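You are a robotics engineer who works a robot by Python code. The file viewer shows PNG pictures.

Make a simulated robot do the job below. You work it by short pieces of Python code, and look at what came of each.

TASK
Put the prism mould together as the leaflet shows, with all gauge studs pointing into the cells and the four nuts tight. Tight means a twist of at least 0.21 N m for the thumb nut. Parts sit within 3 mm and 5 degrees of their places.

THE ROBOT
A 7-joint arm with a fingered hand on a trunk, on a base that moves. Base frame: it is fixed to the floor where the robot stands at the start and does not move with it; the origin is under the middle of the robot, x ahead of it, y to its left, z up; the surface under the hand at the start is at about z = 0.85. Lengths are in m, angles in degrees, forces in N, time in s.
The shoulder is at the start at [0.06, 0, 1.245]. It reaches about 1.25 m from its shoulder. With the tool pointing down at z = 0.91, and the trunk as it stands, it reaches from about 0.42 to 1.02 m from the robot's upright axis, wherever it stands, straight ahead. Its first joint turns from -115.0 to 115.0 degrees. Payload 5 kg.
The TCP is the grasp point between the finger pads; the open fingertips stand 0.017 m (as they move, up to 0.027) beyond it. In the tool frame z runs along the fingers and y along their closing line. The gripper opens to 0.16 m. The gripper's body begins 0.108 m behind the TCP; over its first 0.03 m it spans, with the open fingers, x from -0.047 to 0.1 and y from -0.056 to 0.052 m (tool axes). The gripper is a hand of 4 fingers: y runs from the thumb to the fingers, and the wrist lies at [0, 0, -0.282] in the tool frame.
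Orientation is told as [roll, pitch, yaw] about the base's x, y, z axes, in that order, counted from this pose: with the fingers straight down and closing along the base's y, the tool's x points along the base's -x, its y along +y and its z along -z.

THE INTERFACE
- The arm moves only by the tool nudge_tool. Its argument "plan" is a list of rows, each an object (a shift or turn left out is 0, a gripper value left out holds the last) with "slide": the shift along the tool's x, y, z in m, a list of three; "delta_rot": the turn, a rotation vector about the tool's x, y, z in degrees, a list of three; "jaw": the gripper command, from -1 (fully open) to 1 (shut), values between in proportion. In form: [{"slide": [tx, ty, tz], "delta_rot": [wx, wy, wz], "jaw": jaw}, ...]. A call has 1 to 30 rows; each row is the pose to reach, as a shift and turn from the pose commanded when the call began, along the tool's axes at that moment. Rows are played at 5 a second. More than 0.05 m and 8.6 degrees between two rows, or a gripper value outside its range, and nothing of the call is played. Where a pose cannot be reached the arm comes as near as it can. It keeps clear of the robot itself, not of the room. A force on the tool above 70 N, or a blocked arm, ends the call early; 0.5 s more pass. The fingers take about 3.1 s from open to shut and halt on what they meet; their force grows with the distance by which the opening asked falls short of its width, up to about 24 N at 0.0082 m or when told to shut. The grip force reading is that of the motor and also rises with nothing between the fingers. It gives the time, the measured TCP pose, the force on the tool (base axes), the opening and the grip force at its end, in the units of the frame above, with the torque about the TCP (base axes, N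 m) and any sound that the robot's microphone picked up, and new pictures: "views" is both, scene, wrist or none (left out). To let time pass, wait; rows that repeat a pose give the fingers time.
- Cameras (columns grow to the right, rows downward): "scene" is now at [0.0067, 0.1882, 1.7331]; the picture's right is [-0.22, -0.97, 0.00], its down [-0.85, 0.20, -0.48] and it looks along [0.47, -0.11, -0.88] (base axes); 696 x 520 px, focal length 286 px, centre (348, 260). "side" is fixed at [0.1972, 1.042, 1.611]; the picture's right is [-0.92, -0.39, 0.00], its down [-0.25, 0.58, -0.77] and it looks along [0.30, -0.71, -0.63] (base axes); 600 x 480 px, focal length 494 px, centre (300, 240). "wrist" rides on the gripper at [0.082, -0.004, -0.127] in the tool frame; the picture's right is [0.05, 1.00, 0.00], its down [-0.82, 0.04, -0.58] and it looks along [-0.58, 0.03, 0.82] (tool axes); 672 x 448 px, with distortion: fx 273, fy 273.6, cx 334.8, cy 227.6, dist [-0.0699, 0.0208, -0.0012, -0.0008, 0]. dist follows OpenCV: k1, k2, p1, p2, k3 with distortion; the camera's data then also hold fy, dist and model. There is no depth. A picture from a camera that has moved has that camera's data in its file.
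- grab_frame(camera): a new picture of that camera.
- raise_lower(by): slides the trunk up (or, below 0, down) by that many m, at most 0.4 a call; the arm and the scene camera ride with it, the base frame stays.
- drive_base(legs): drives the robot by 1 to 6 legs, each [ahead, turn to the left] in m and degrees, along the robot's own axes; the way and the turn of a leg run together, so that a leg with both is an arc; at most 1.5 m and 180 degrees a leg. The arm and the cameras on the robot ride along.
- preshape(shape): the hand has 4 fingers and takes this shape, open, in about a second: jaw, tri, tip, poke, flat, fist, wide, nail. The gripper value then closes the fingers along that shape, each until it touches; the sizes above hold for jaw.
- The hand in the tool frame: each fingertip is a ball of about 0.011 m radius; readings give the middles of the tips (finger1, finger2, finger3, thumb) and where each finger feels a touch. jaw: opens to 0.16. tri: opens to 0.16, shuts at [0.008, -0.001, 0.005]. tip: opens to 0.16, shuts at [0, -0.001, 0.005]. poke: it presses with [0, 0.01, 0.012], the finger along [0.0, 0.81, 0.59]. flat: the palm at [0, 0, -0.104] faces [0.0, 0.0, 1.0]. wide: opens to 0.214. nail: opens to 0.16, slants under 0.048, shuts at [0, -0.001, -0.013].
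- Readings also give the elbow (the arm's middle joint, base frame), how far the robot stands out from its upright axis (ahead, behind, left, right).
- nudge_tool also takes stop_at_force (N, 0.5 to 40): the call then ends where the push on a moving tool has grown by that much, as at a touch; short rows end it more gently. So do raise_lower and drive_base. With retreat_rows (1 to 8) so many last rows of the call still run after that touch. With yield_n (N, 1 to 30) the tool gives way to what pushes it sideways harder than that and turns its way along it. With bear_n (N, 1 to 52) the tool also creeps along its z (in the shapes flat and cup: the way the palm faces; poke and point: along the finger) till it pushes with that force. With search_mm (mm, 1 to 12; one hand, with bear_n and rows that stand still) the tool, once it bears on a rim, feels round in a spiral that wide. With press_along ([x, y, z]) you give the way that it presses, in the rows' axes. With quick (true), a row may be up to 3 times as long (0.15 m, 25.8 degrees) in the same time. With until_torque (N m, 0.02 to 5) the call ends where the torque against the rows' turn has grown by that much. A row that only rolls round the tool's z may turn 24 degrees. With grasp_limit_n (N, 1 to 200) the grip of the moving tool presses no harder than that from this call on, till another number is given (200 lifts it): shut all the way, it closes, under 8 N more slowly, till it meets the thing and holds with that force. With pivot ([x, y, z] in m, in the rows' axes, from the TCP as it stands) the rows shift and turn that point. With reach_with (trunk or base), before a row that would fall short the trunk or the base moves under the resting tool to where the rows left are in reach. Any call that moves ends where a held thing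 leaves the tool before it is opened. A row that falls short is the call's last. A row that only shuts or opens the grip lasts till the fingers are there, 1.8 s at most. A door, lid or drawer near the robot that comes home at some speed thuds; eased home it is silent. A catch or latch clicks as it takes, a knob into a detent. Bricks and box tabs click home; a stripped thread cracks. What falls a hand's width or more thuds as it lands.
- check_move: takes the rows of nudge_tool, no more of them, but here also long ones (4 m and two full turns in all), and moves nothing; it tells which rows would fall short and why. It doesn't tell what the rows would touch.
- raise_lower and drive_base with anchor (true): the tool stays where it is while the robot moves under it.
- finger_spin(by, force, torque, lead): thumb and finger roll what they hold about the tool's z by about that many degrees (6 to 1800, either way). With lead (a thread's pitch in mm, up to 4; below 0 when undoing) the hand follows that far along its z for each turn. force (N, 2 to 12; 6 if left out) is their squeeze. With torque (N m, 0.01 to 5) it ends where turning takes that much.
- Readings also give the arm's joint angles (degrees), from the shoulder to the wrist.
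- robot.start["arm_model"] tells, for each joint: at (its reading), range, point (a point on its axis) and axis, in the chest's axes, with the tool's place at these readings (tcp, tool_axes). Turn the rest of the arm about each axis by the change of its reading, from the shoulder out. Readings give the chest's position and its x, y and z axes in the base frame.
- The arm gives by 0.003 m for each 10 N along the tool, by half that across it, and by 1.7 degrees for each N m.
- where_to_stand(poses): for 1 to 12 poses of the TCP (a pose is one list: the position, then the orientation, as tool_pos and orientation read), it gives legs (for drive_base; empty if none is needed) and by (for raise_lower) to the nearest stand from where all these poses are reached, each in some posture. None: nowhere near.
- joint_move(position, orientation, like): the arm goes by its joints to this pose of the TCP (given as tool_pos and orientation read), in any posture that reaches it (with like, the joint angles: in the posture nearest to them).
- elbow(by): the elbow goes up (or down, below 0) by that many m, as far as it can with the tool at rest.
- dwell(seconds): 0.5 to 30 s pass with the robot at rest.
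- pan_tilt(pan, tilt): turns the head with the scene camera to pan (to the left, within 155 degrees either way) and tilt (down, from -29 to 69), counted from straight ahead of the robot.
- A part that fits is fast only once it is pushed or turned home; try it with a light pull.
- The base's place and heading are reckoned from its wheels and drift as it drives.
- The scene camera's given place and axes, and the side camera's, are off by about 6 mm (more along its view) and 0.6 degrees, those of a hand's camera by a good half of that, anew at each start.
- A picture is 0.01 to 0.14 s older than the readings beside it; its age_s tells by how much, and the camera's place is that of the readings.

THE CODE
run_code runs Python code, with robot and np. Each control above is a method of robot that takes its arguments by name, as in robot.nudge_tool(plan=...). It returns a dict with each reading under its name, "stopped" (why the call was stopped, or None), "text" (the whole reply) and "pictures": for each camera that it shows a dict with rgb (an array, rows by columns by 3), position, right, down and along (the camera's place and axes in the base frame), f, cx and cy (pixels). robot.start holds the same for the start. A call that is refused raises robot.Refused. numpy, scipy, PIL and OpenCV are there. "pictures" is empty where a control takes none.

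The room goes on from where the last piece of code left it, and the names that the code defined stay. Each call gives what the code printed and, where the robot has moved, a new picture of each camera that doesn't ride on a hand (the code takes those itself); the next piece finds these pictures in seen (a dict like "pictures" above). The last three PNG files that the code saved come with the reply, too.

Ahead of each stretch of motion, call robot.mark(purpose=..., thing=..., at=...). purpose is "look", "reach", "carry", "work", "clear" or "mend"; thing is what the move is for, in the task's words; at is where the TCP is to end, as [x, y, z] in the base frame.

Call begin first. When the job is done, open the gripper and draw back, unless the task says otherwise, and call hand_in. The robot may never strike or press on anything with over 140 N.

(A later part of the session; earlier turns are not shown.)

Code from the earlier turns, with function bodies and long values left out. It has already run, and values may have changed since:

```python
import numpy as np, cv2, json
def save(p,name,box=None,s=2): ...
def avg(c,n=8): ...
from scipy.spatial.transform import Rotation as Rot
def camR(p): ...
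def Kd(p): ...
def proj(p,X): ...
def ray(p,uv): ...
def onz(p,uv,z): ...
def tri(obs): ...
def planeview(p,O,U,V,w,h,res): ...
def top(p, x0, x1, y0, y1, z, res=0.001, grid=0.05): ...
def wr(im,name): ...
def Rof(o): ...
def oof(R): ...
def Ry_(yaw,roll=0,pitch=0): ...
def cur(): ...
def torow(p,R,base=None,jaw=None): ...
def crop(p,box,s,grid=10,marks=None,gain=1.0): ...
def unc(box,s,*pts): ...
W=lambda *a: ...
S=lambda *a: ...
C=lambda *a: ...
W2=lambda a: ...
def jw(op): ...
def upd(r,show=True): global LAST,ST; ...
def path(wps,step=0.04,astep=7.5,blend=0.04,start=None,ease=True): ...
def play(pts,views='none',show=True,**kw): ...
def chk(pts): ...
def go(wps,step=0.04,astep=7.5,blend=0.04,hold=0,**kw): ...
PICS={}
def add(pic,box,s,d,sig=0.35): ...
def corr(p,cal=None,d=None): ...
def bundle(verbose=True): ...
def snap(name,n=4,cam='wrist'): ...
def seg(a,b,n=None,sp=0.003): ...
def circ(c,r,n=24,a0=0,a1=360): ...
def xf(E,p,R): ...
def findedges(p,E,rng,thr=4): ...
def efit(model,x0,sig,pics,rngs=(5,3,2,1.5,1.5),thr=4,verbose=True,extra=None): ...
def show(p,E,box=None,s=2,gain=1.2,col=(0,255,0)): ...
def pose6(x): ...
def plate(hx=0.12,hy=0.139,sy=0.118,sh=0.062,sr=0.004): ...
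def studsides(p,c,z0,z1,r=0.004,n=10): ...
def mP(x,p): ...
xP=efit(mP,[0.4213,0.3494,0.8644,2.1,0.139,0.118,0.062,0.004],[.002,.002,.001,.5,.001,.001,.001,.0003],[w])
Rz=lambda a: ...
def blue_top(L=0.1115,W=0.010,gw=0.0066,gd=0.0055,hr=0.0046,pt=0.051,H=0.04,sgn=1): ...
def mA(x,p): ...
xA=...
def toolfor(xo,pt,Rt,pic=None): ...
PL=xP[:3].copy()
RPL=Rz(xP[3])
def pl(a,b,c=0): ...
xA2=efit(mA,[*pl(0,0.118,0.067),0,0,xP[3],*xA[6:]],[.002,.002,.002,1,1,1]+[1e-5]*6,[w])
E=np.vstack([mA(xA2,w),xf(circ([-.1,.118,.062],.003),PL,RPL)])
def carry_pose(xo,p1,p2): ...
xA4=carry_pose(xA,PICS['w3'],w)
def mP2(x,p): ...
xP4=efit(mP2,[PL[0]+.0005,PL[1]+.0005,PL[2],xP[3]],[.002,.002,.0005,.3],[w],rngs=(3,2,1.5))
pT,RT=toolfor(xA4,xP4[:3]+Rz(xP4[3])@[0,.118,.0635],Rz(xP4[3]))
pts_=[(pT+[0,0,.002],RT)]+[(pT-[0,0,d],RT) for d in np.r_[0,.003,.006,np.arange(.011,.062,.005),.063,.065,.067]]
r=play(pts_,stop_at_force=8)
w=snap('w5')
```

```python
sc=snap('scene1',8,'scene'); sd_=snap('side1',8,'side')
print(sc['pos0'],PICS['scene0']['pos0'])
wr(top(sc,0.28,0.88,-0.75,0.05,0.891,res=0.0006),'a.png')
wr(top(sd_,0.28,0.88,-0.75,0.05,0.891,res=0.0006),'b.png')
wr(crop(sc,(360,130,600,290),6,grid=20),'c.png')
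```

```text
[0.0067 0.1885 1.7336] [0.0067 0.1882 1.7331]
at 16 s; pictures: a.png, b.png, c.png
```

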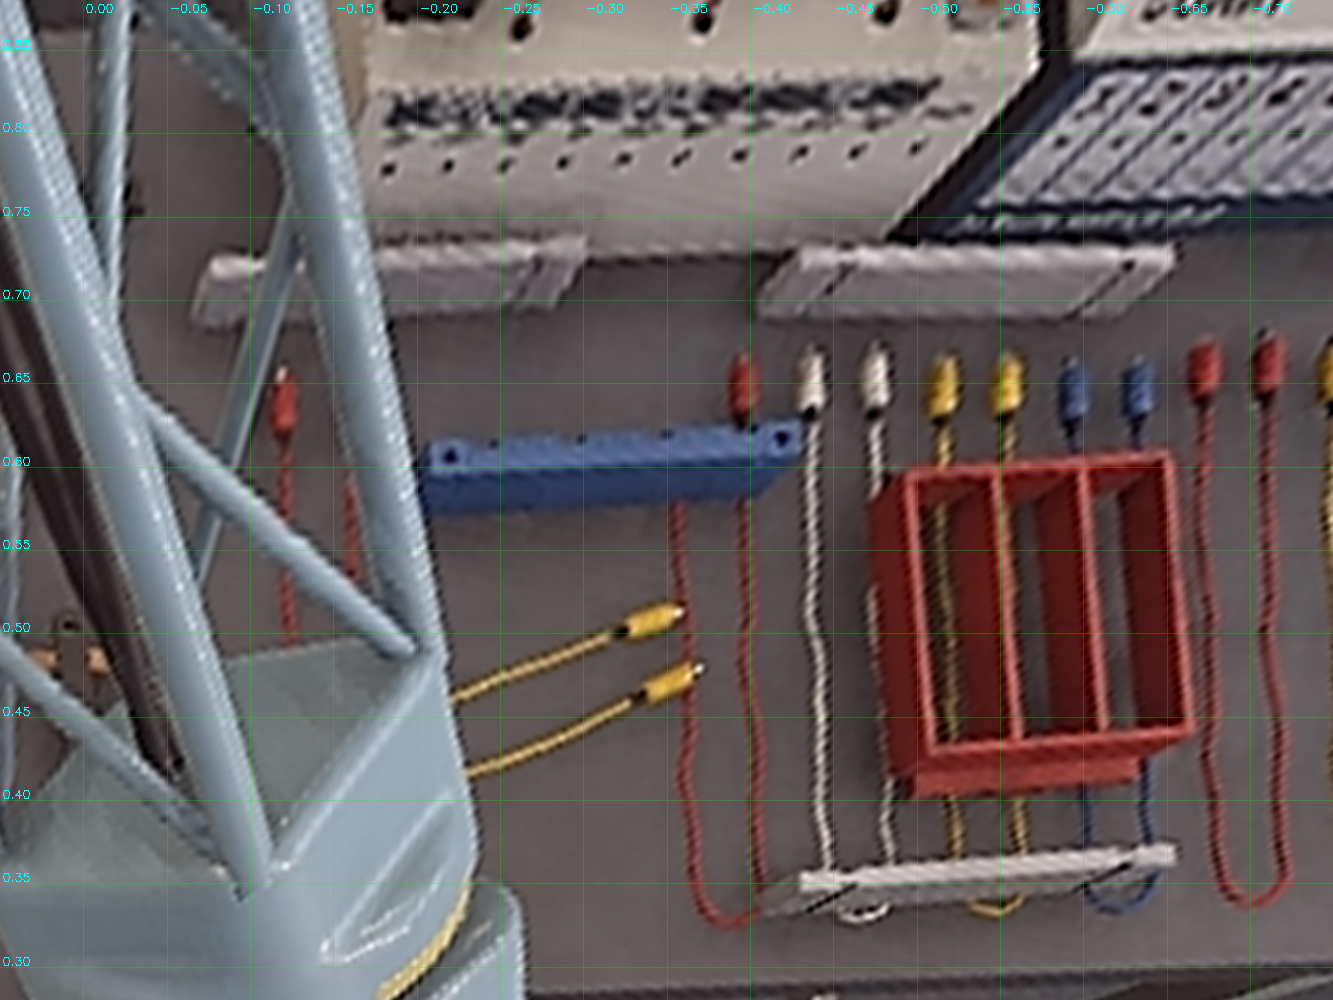

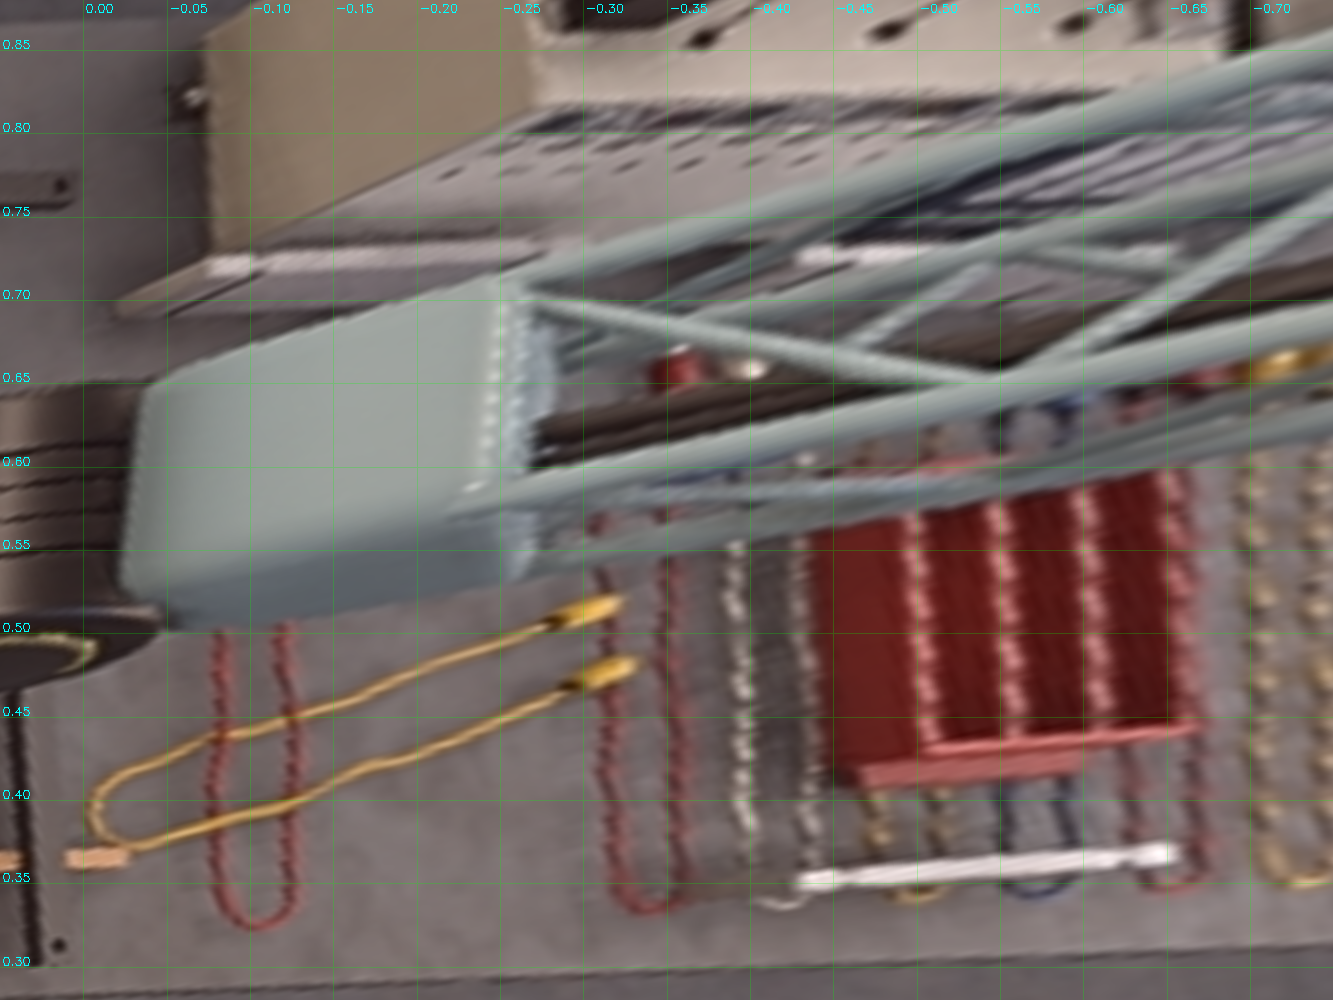

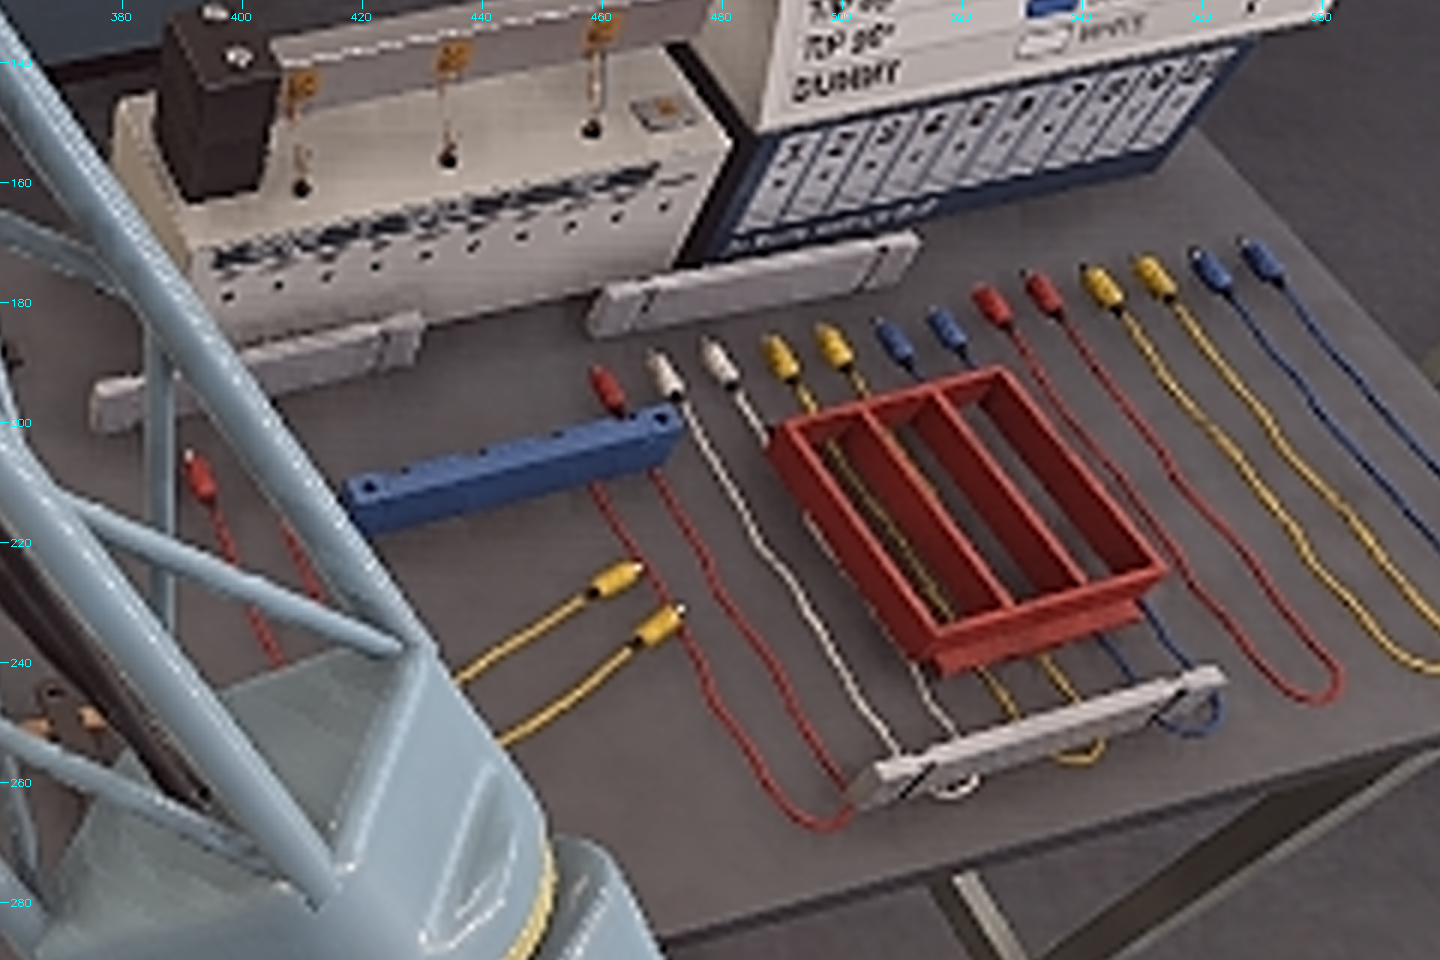

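```python
p0,Rc=cur()
robot.mark(purpose='clear',thing='first blue end wall',at=[float(p0[0]),float(p0[1]),0.97])
play([(p0,Rc,0.042)])
RB=Ry_(-87)
robot.mark(purpose='reach',thing='second blue end wall',at=[0.612,-0.305,0.884])
r=go([(p0+[0,0,0.085],Rc),([0.612,-0.305,0.965],RB)],step=0.044)
w=snap('w6'); save(w,'a.png')
def mB(x,p): return xf(blue_top(0.1118,0.0099,0.007,0.0055,0.0046,0.0517,sgn=-1),*pose6(x))
xB=efit(mB,[0.612,-0.3195,0.851,0,0,-87],[.004,.004,.002,.5,.5,1],[w],rngs=(8,5,3,2,1.5))
wr(show(w,mB(xB,w),(260,0,420,300),4),'b.png')
```

```text
t 16.9 pos [0.4058, 0.4695, 0.8979] ori [1.7, -0.4, 2.3] F [0.3, -0.4, 1.3] M [-0.02, 0.0, -0.01] open 0.0416 grip 0.1 stopped None
t 21.6 pos [0.6145, -0.3061, 0.9624] ori [-0.1, 0.3, -86.8] F [0.0, -0.1, 0.6] M [-0.02, -0.04, 0.0] open 0.0417 grip 0.0 stopped None
fit [  0.6129  -0.3209   0.8504   0.0726  -0.3409 -86.7805] 
 sd [0.0003 0.0001 0.0003 0.4817 0.1573 0.0314] n 214 med 0.19 inl 0.89
at 22 s; pictures: scene, side, a.png, b.png
```

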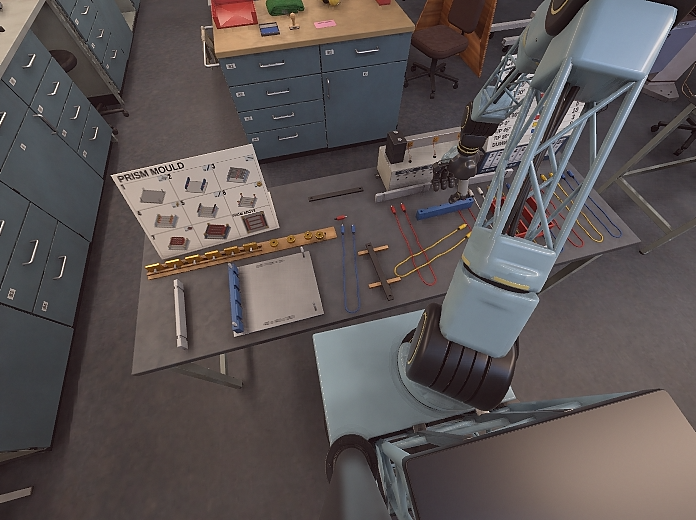

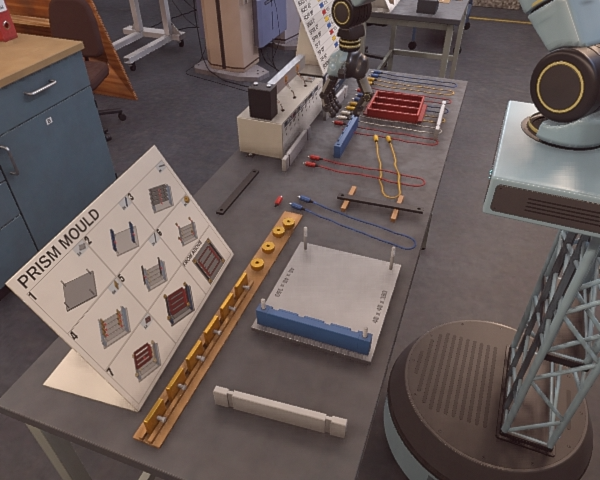

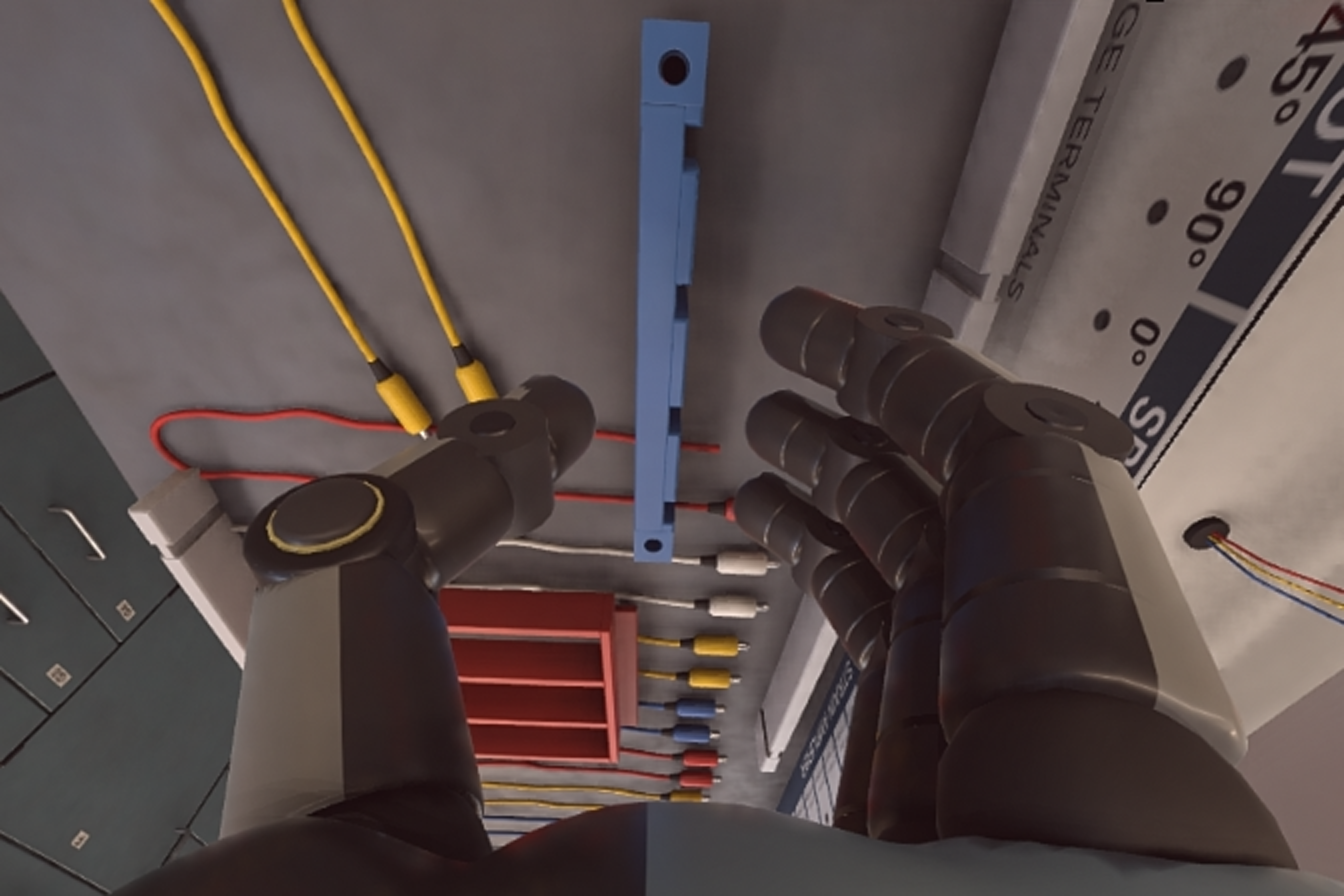

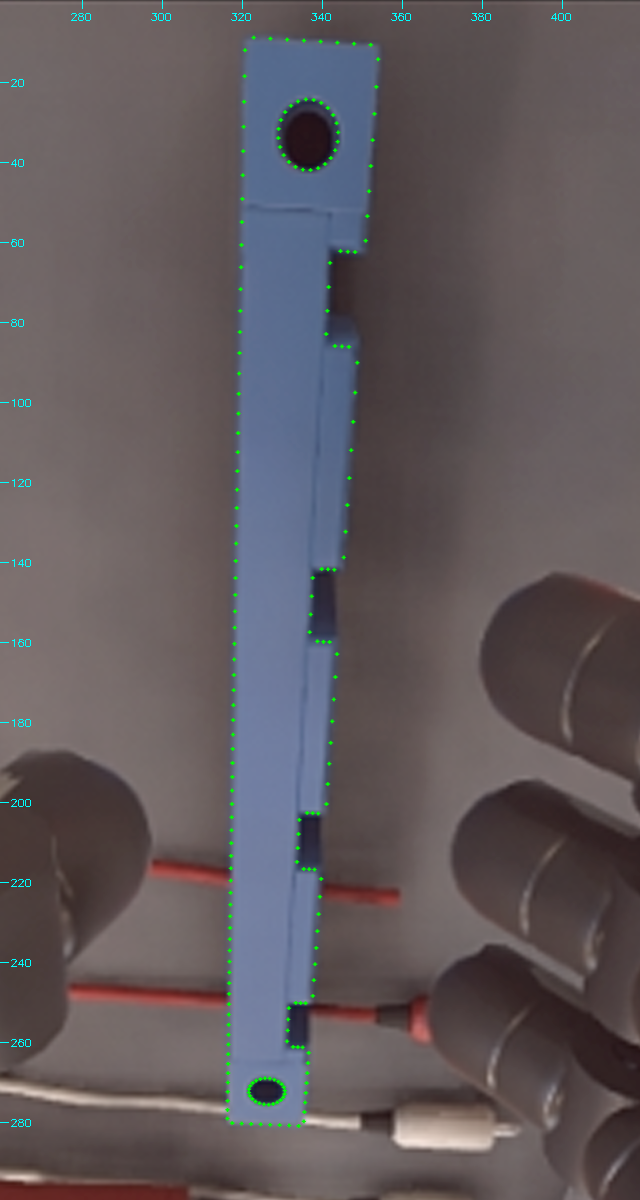

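```python
class CM: pass
CM.p,CM.R=cur(); CM.P=np.diag([.001**2]*3+[np.radians(.3)**2]*3)
def skew(v): return np.array([[0,-v[2],v[1]],[v[2],0,-v[0]],[-v[1],v[0],0]])
def cm_update(row=None,lost=False):
    pm,Rm=cur()
    if row is not None:
        d=CM.R@np.array(row.get('slide',[0,0,0])); CM.p=CM.p+d; CM.R=CM.R@Rot.from_rotvec(row.get('delta_rot',[0,0,0]),degrees=True).as_matrix()
        F=np.eye(6); F[:3,3:]=-skew(d); CM.P=F@CM.P@F.T
    CM.P=CM.P+np.diag([.0001**2]*3+[np.radians(.01)**2]*3)
    z=np.r_[pm-CM.p,Rot.from_matrix(Rm@CM.R.T).as_rotvec()]
    if lost:
        CM.P=CM.P+np.diag([.1**2]*3+[np.radians(.1 if np.linalg.norm(z[3:])<np.radians(.8) else 20)**2]*3)
    K=CM.P@np.linalg.inv(CM.P+np.diag([.0008**2]*3+[np.radians(.25)**2]*3))
    dx=K@z; CM.P=(np.eye(6)-K)@CM.P
    CM.p=CM.p+dx[:3]; CM.R=Rot.from_rotvec(dx[3:]).as_matrix()@CM.R
def mkrows(pts,rel):
    pm,Rm=cur(); rows=[]
    for q in pts:
        p,R=np.array(q[0],float),q[1]
        if rel: p=CM.p+(p-pm); R=R@Rm.T@CM.R
        rows.append(torow(p,R,base=(CM.p,CM.R),jaw=None if len(q)<3 or q[2] is None else jw(q[2])))
    return rows
def play(pts,rel=True,show=True,**kw):
    r=None
    nch=int(np.ceil(len(pts)/30)); sz=int(np.ceil(len(pts)/nch))
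    for i in range(0,len(pts),sz):
        rows=mkrows(pts[i:i+sz],rel)
        r=upd(robot.nudge_tool(plan=rows,**kw),show)
        cm_update(rows[-1],lost=bool(r['stopped']) or any(k in kw for k in('bear_n','yield_n','pivot')))
        for l in r['text'].split('\n'):
            if any(s in l.lower() for s in('sound','heard','short','search','sank','felt')): print('  >>',l)
        if r['stopped']: break
    return r
def chk(pts,rel=False):
    idx=np.unique(np.linspace(0,len(pts)-1,min(30,len(pts))).round().astype(int))
    return robot.check_move(plan=mkrows([pts[i][:2] for i in idx],rel))['text'].split('\n')[0]
def go(wps,step=0.04,astep=7.5,blend=0.04,hold=0,rel=False,pre=[],**kw):
    pts=path(wps,step,astep,blend,start=None if rel else (CM.p,CM.R))
    c=chk(pts,rel)
    if 'every row' not in c: print('NOT MOVED:',c); raise RuntimeError(c)
    return play(list(pre)+pts+[pts[-1]]*hold,rel=rel,**kw)
RB=Ry_(xB[5]); g=np.r_[xB[:2],0.884]+RB@[0.0135,0.0012,0]
pts_=path([(g,RB,0.040)],step=0.025)
r=play(pts_+[(g,RB,0.04),(g,RB,0.0),(g,RB,0.0)])
print(r['fingertips'],r.get('touch'))
w=snap('w7'); save(w,'a.png')
assert 0.012<r['opening']<0.022
robot.mark(purpose='carry',thing='second blue end wall',at=[0.412,0.231,0.898])
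RP=Ry_(2.2)
r=go([(g+[0,0,0.10],RB),([0.413,0.195,1.0],RP),([0.413,0.195,0.98],RP)],step=0.038)
w=snap('w8'); save(w,'b.png')
```

```text
t 24.6 pos [0.614, -0.3074, 0.8836] ori [0.1, -0.3, -86.7] F [0.6, 0.6, -0.3] M [-0.04, -0.04, 0.0] open 0.0161 grip 23.9 stopped None
[[0.0304, 0.0148, 0.0059], [0.0001, 0.0142, 0.0067], [-0.0305, 0.0151, 0.0058], [0.0006, -0.0232, 0.0034]] [[0.0298, 0.0074, 0.006], [0.0001, 0.0067, 0.006], [-0.0298, 0.0054, 0.0062], [0.0, -0.0129, 0.0044]]
t 29.1 pos [0.4131, 0.1963, 0.9829] ori [-0.1, 0.4, 2.2] F [0.4, -0.3, -4.3] M [-0.01, 0.02, -0.01] open 0.0157 grip 24.1 stopped None
at 29 s; pictures: scene, side, a.png, b.png
```

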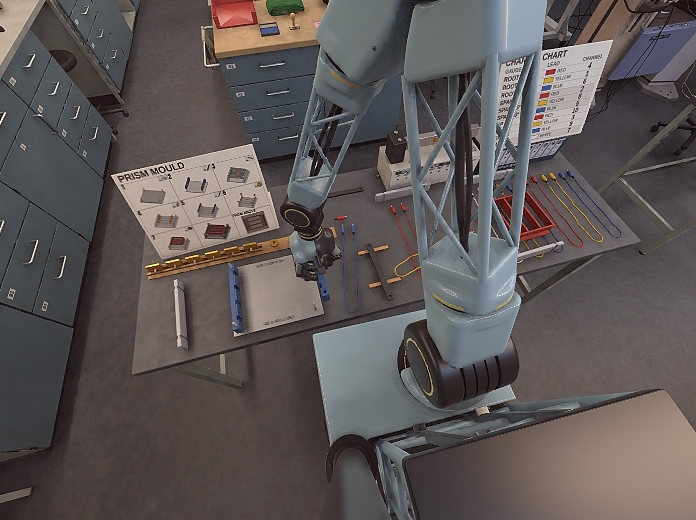

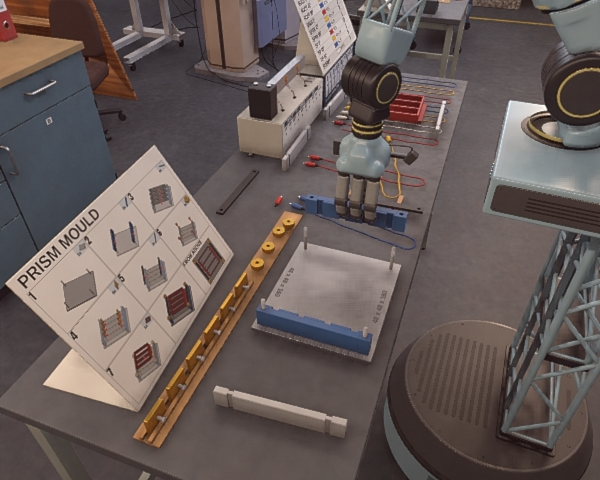

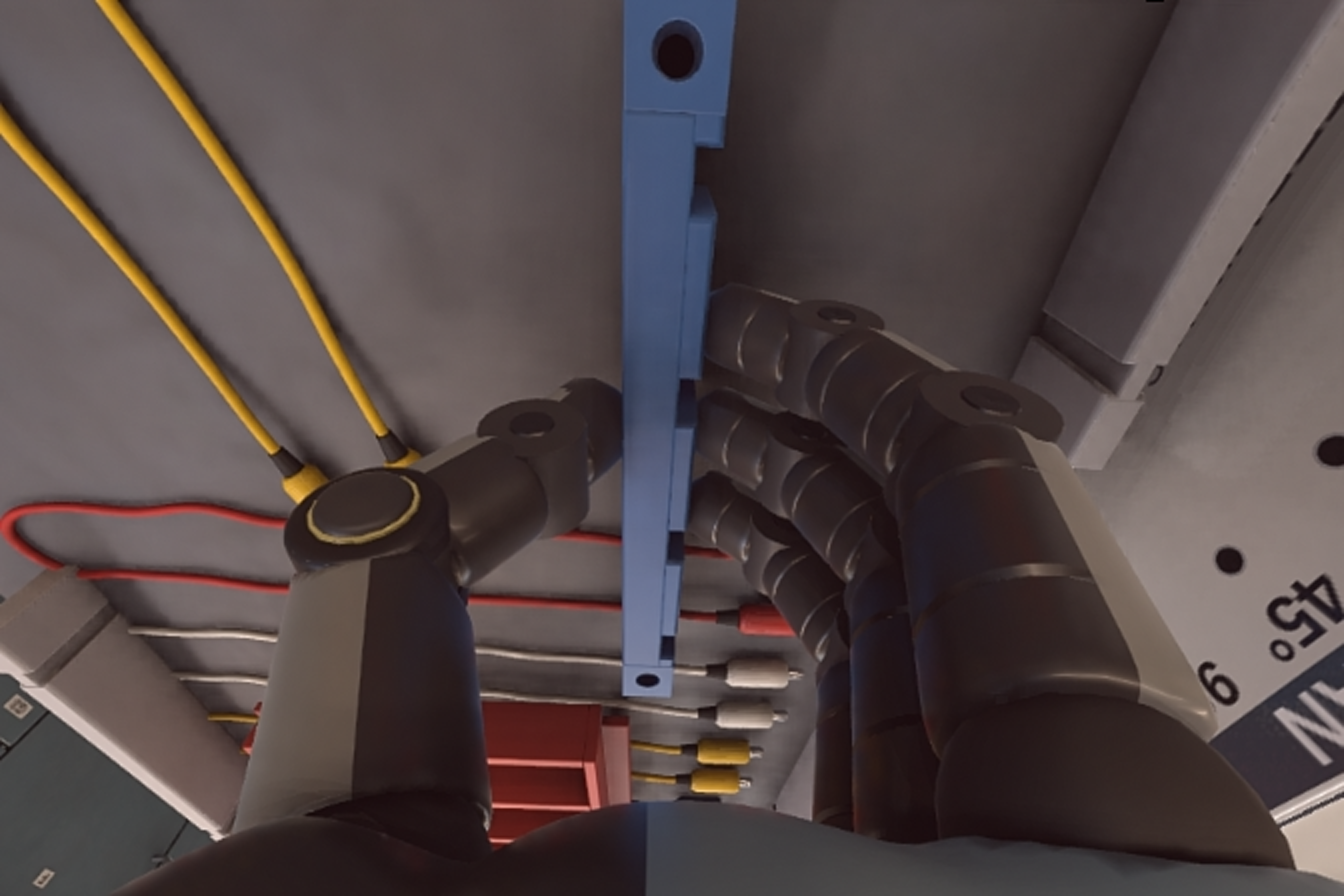

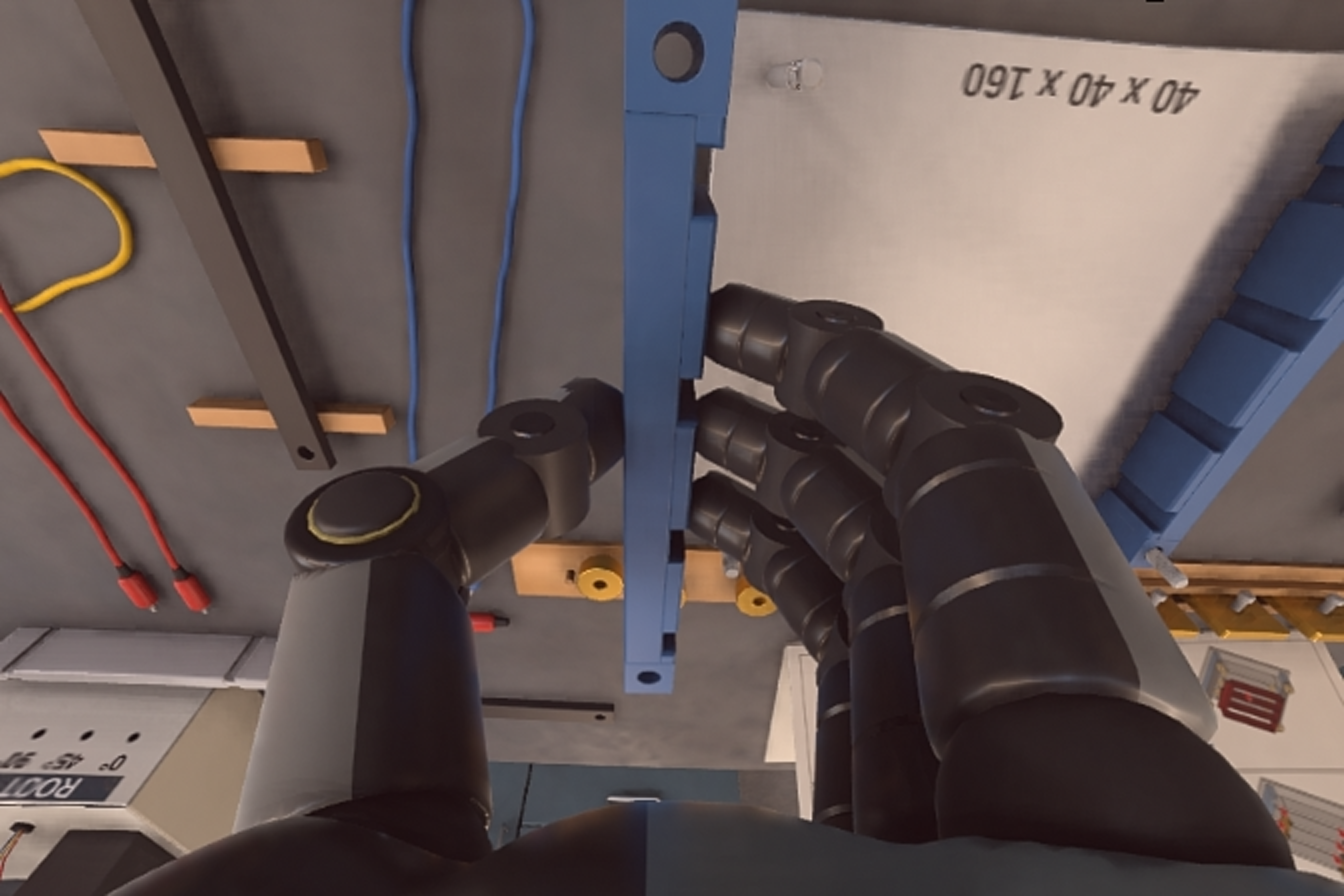

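```python
def mB2(x,p): return xf(np.vstack([blue_top(0.1118,0.0099,0.007,0.0055,0.0046,0.0517,sgn=-1),circ([-0.1,0,0],.0046,14,80,290)]),*pose6(x))
xB7=efit(mB2,[*xB[:3],0,0,xB[5]],[.002,.002,.002,1,1,1],[PICS['w7']],rngs=(4,3,2,1.5))
xB8=efit(mB2,carry_pose(xB7,PICS['w7'],w),[.002,.002,.002,1,1,1],[w],rngs=(3,2,1.5,1.5))
E=np.vstack([mB2(xB8,w)]+[xf(circ([a,b,.062],.003,12),PL,RPL) for a in(-.1,.1) for b in(-.118,.118)]+[xf(seg([-.12,-.139,0],[-.12,.139,0],40),PL,RPL)])
a=show(w,E,(305,0,425,60),10); b=show(w,E,(310,260,390,350),8); c=show(w,E,(560,255,620,345),8)
wr(a,'a.png'); wr(np.hstack([b,c]),'b.png')
```

```text
fit [  0.6136  -0.3203   0.8505  -0.2532  -0.0095 -86.8289] 
 sd [0.0001 0.0001 0.0001 0.141  0.0728 0.0257] n 212 med 0.24 inl 0.73
fit [ 0.4249  0.1928  0.9471 -1.4191  1.1884  2.0951] 
 sd [0.0001 0.0001 0.0001 0.1497 0.073  0.0251] n 213 med 0.19 inl 0.8
at 29 s; pictures: a.png, b.png
```

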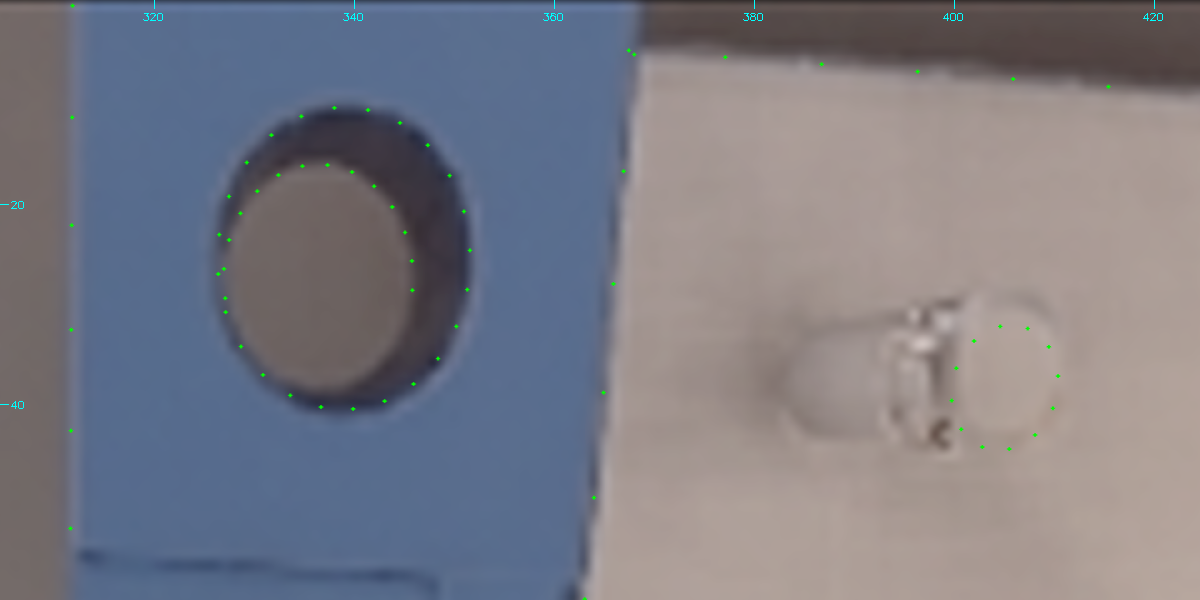

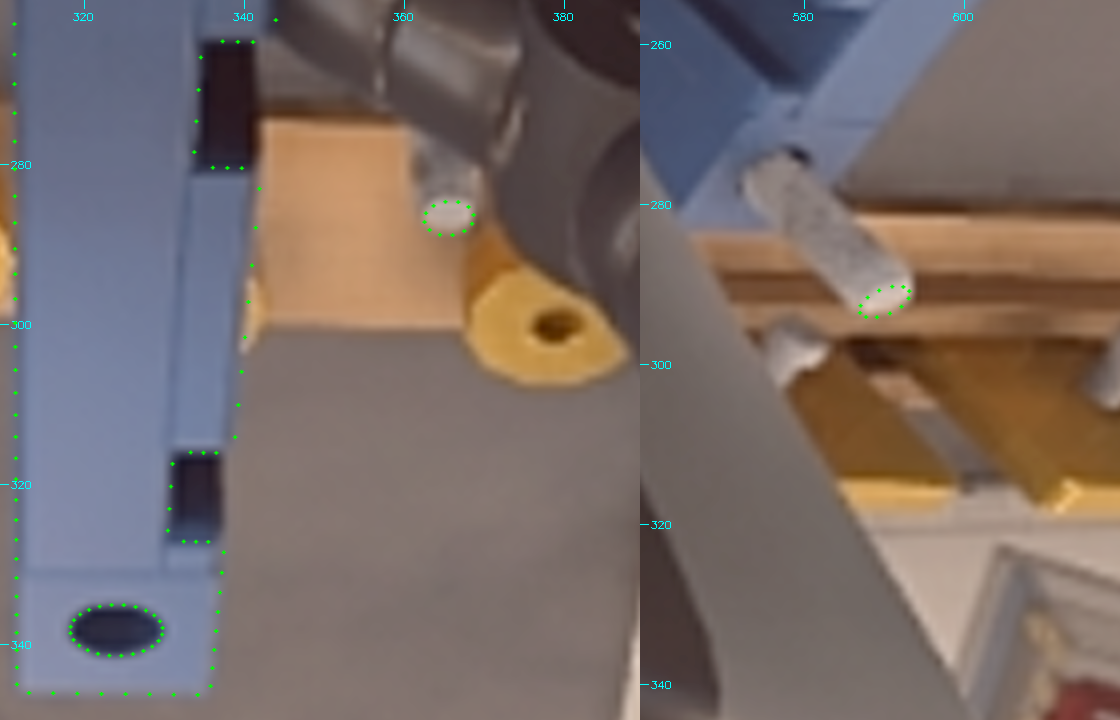

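```python
PL[0]-=0.0003
pT,RT=toolfor(xB8,pl(-0.0003,-0.118,0.062+0.005),RPL); print(pT,oof(RT))
r=go([(pT+[0,0,0.012],RT),(pT,RT)],step=0.02,blend=0.012,rel=True)
w=snap('w9')
xB9=carry_pose(xB8,PICS['w8'],w); print(xB9,'in plate frame',RPL.T@(xB9[:3]-PL))
E=np.vstack([mB2(xB9,w),xf(circ([-.1,-.118,.062],.003),PL,RPL)])
wr(show(w,E,(300,0,400,60),12),'a.png'); save(w,'b.png')
```

```text
[0.4124 0.2344 0.9677] [ 1.3171 -0.7907  2.2857]
t 30.4 pos [0.4126, 0.2329, 0.9636] ori [1.2, -1.3, 2.1] F [0.2, -0.3, -5.1] M [0.05, 0.05, 0.0] open 0.0157 grip 24.2 stopped None
[ 0.4273  0.232   0.9312 -0.2978 -0.5448  2.1093] in plate frame [ 0.002  -0.118   0.0661]
at 30 s; pictures: scene, side, a.png, b.png
```

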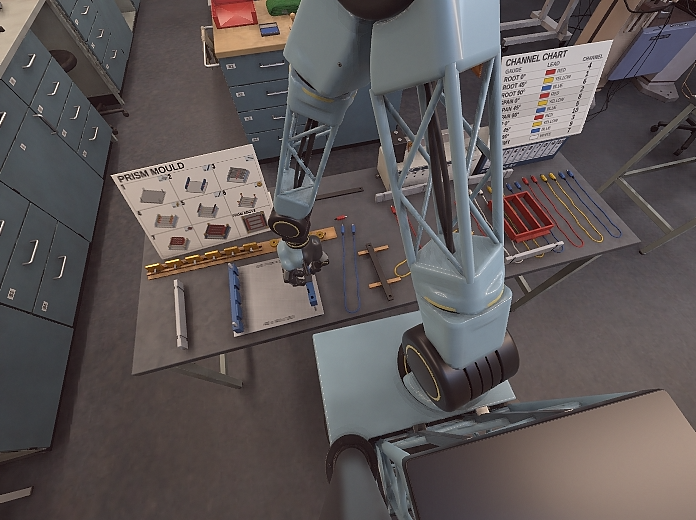

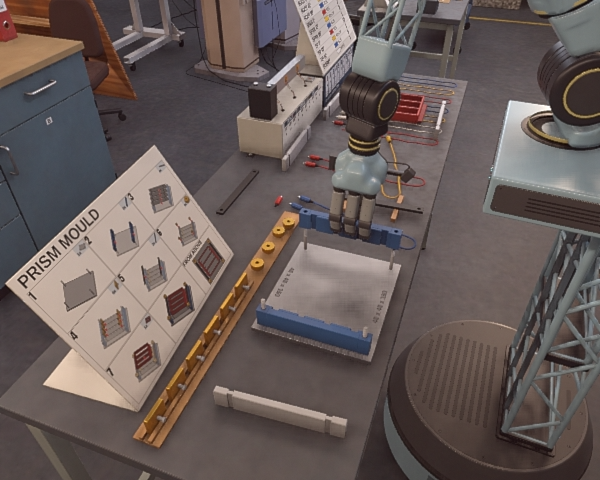

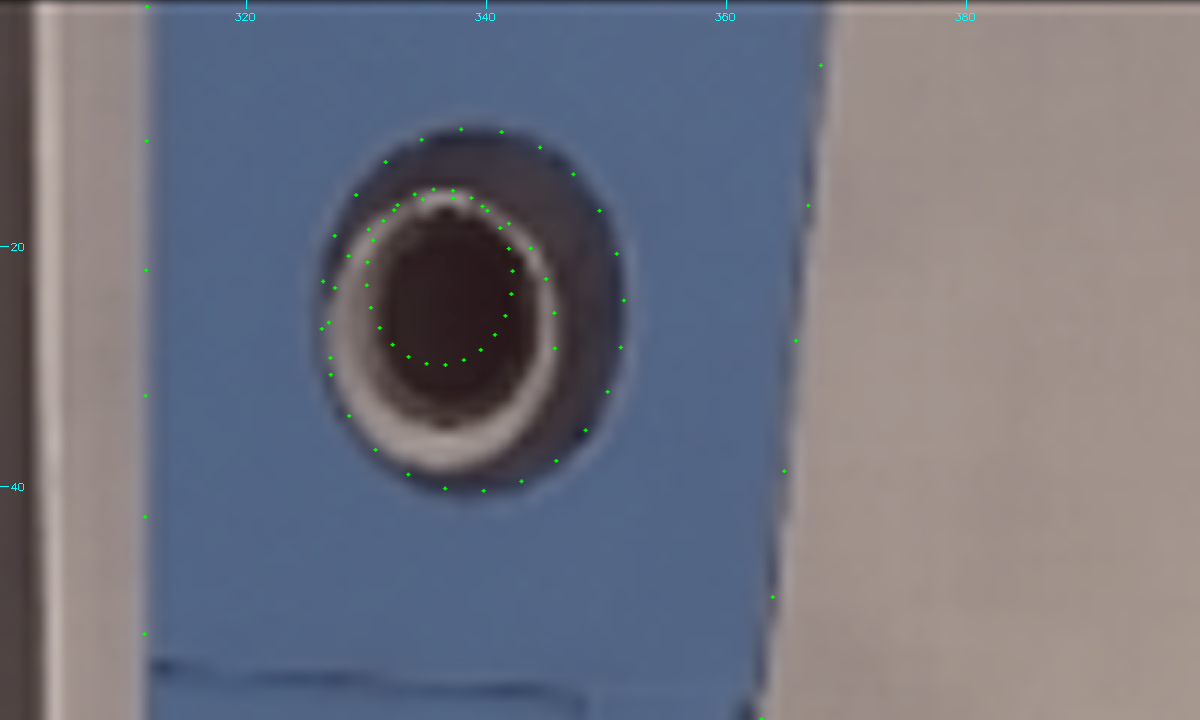

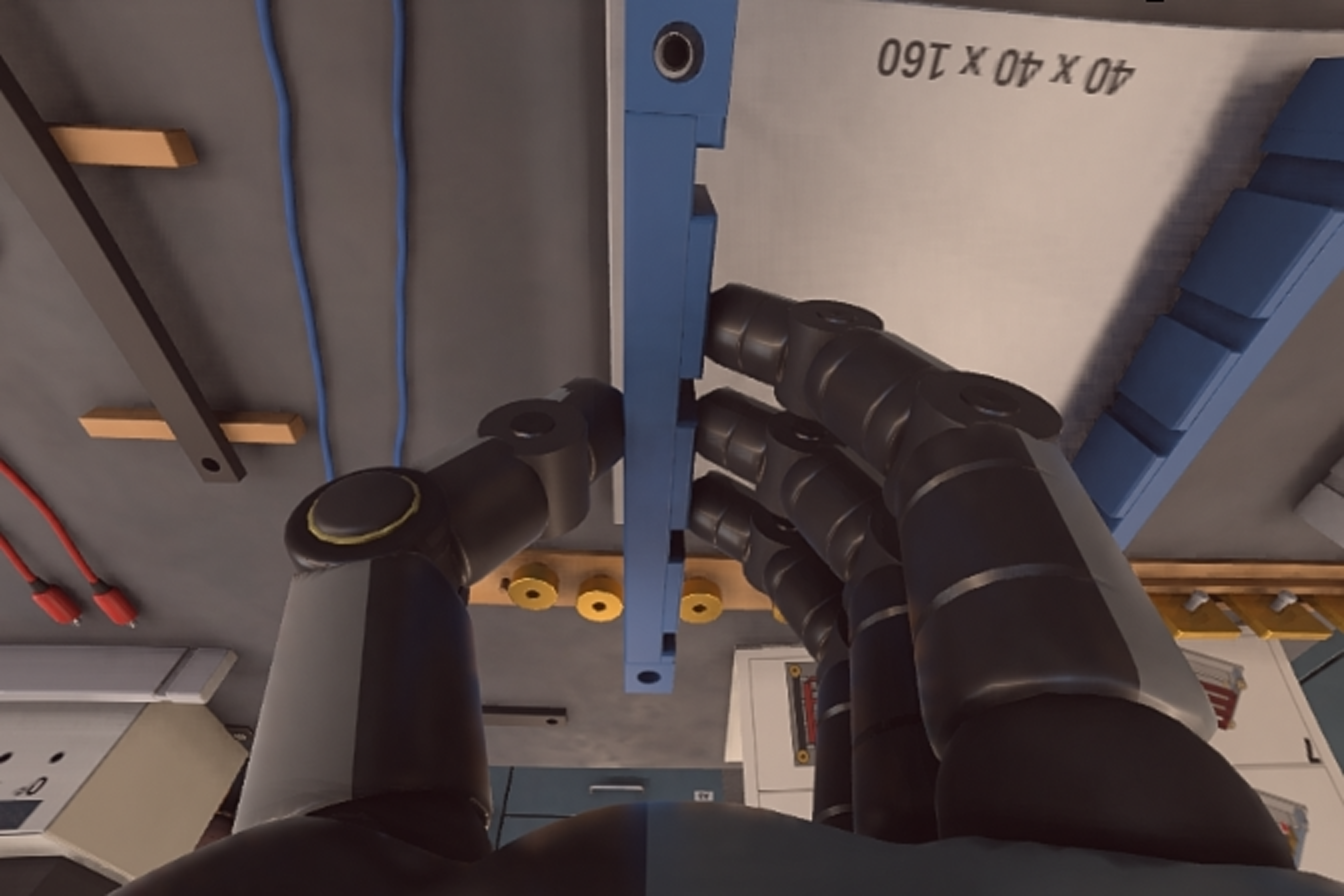

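```python
r=robot.grab_frame(camera='wrist'); print([k for k in r if k!='pictures']); print(r['text'][:600])
pT,RT=toolfor(xB9,xB9[:3]+[-0.0006,0.0003,-0.002],RPL@Rot.from_euler('y',-0.2,degrees=True).as_matrix()); print(pT,oof(RT),cur()[0])
pts_=[(pT-[0,0,d],RT) for d in np.r_[0,.003,.006,np.arange(.011,.062,.005),.063,.065,.067,.069]]
r=play(pts_,stop_at_force=8)
w=snap('w10'); save(w,'b.png')
```

```text
['stopped', 'text', 'taken']
taken
[0.4122 0.233  0.9617] [ 1.4978 -0.9551  2.187 ] [0.4126 0.2329 0.9636]
t 34.6 pos [0.4135, 0.2358, 0.899] ori [1.8, -1.0, 2.0] F [0.6, 0.9, -0.8] M [-0.01, -0.02, -0.02] open 0.0151 grip 23.7 stopped stopped in row 18: the force on the tool changed by as much as was asked; the commanded pose now lies on the row's line, as far along as the tool got
at 35 s; pictures: scene, side, b.png
```

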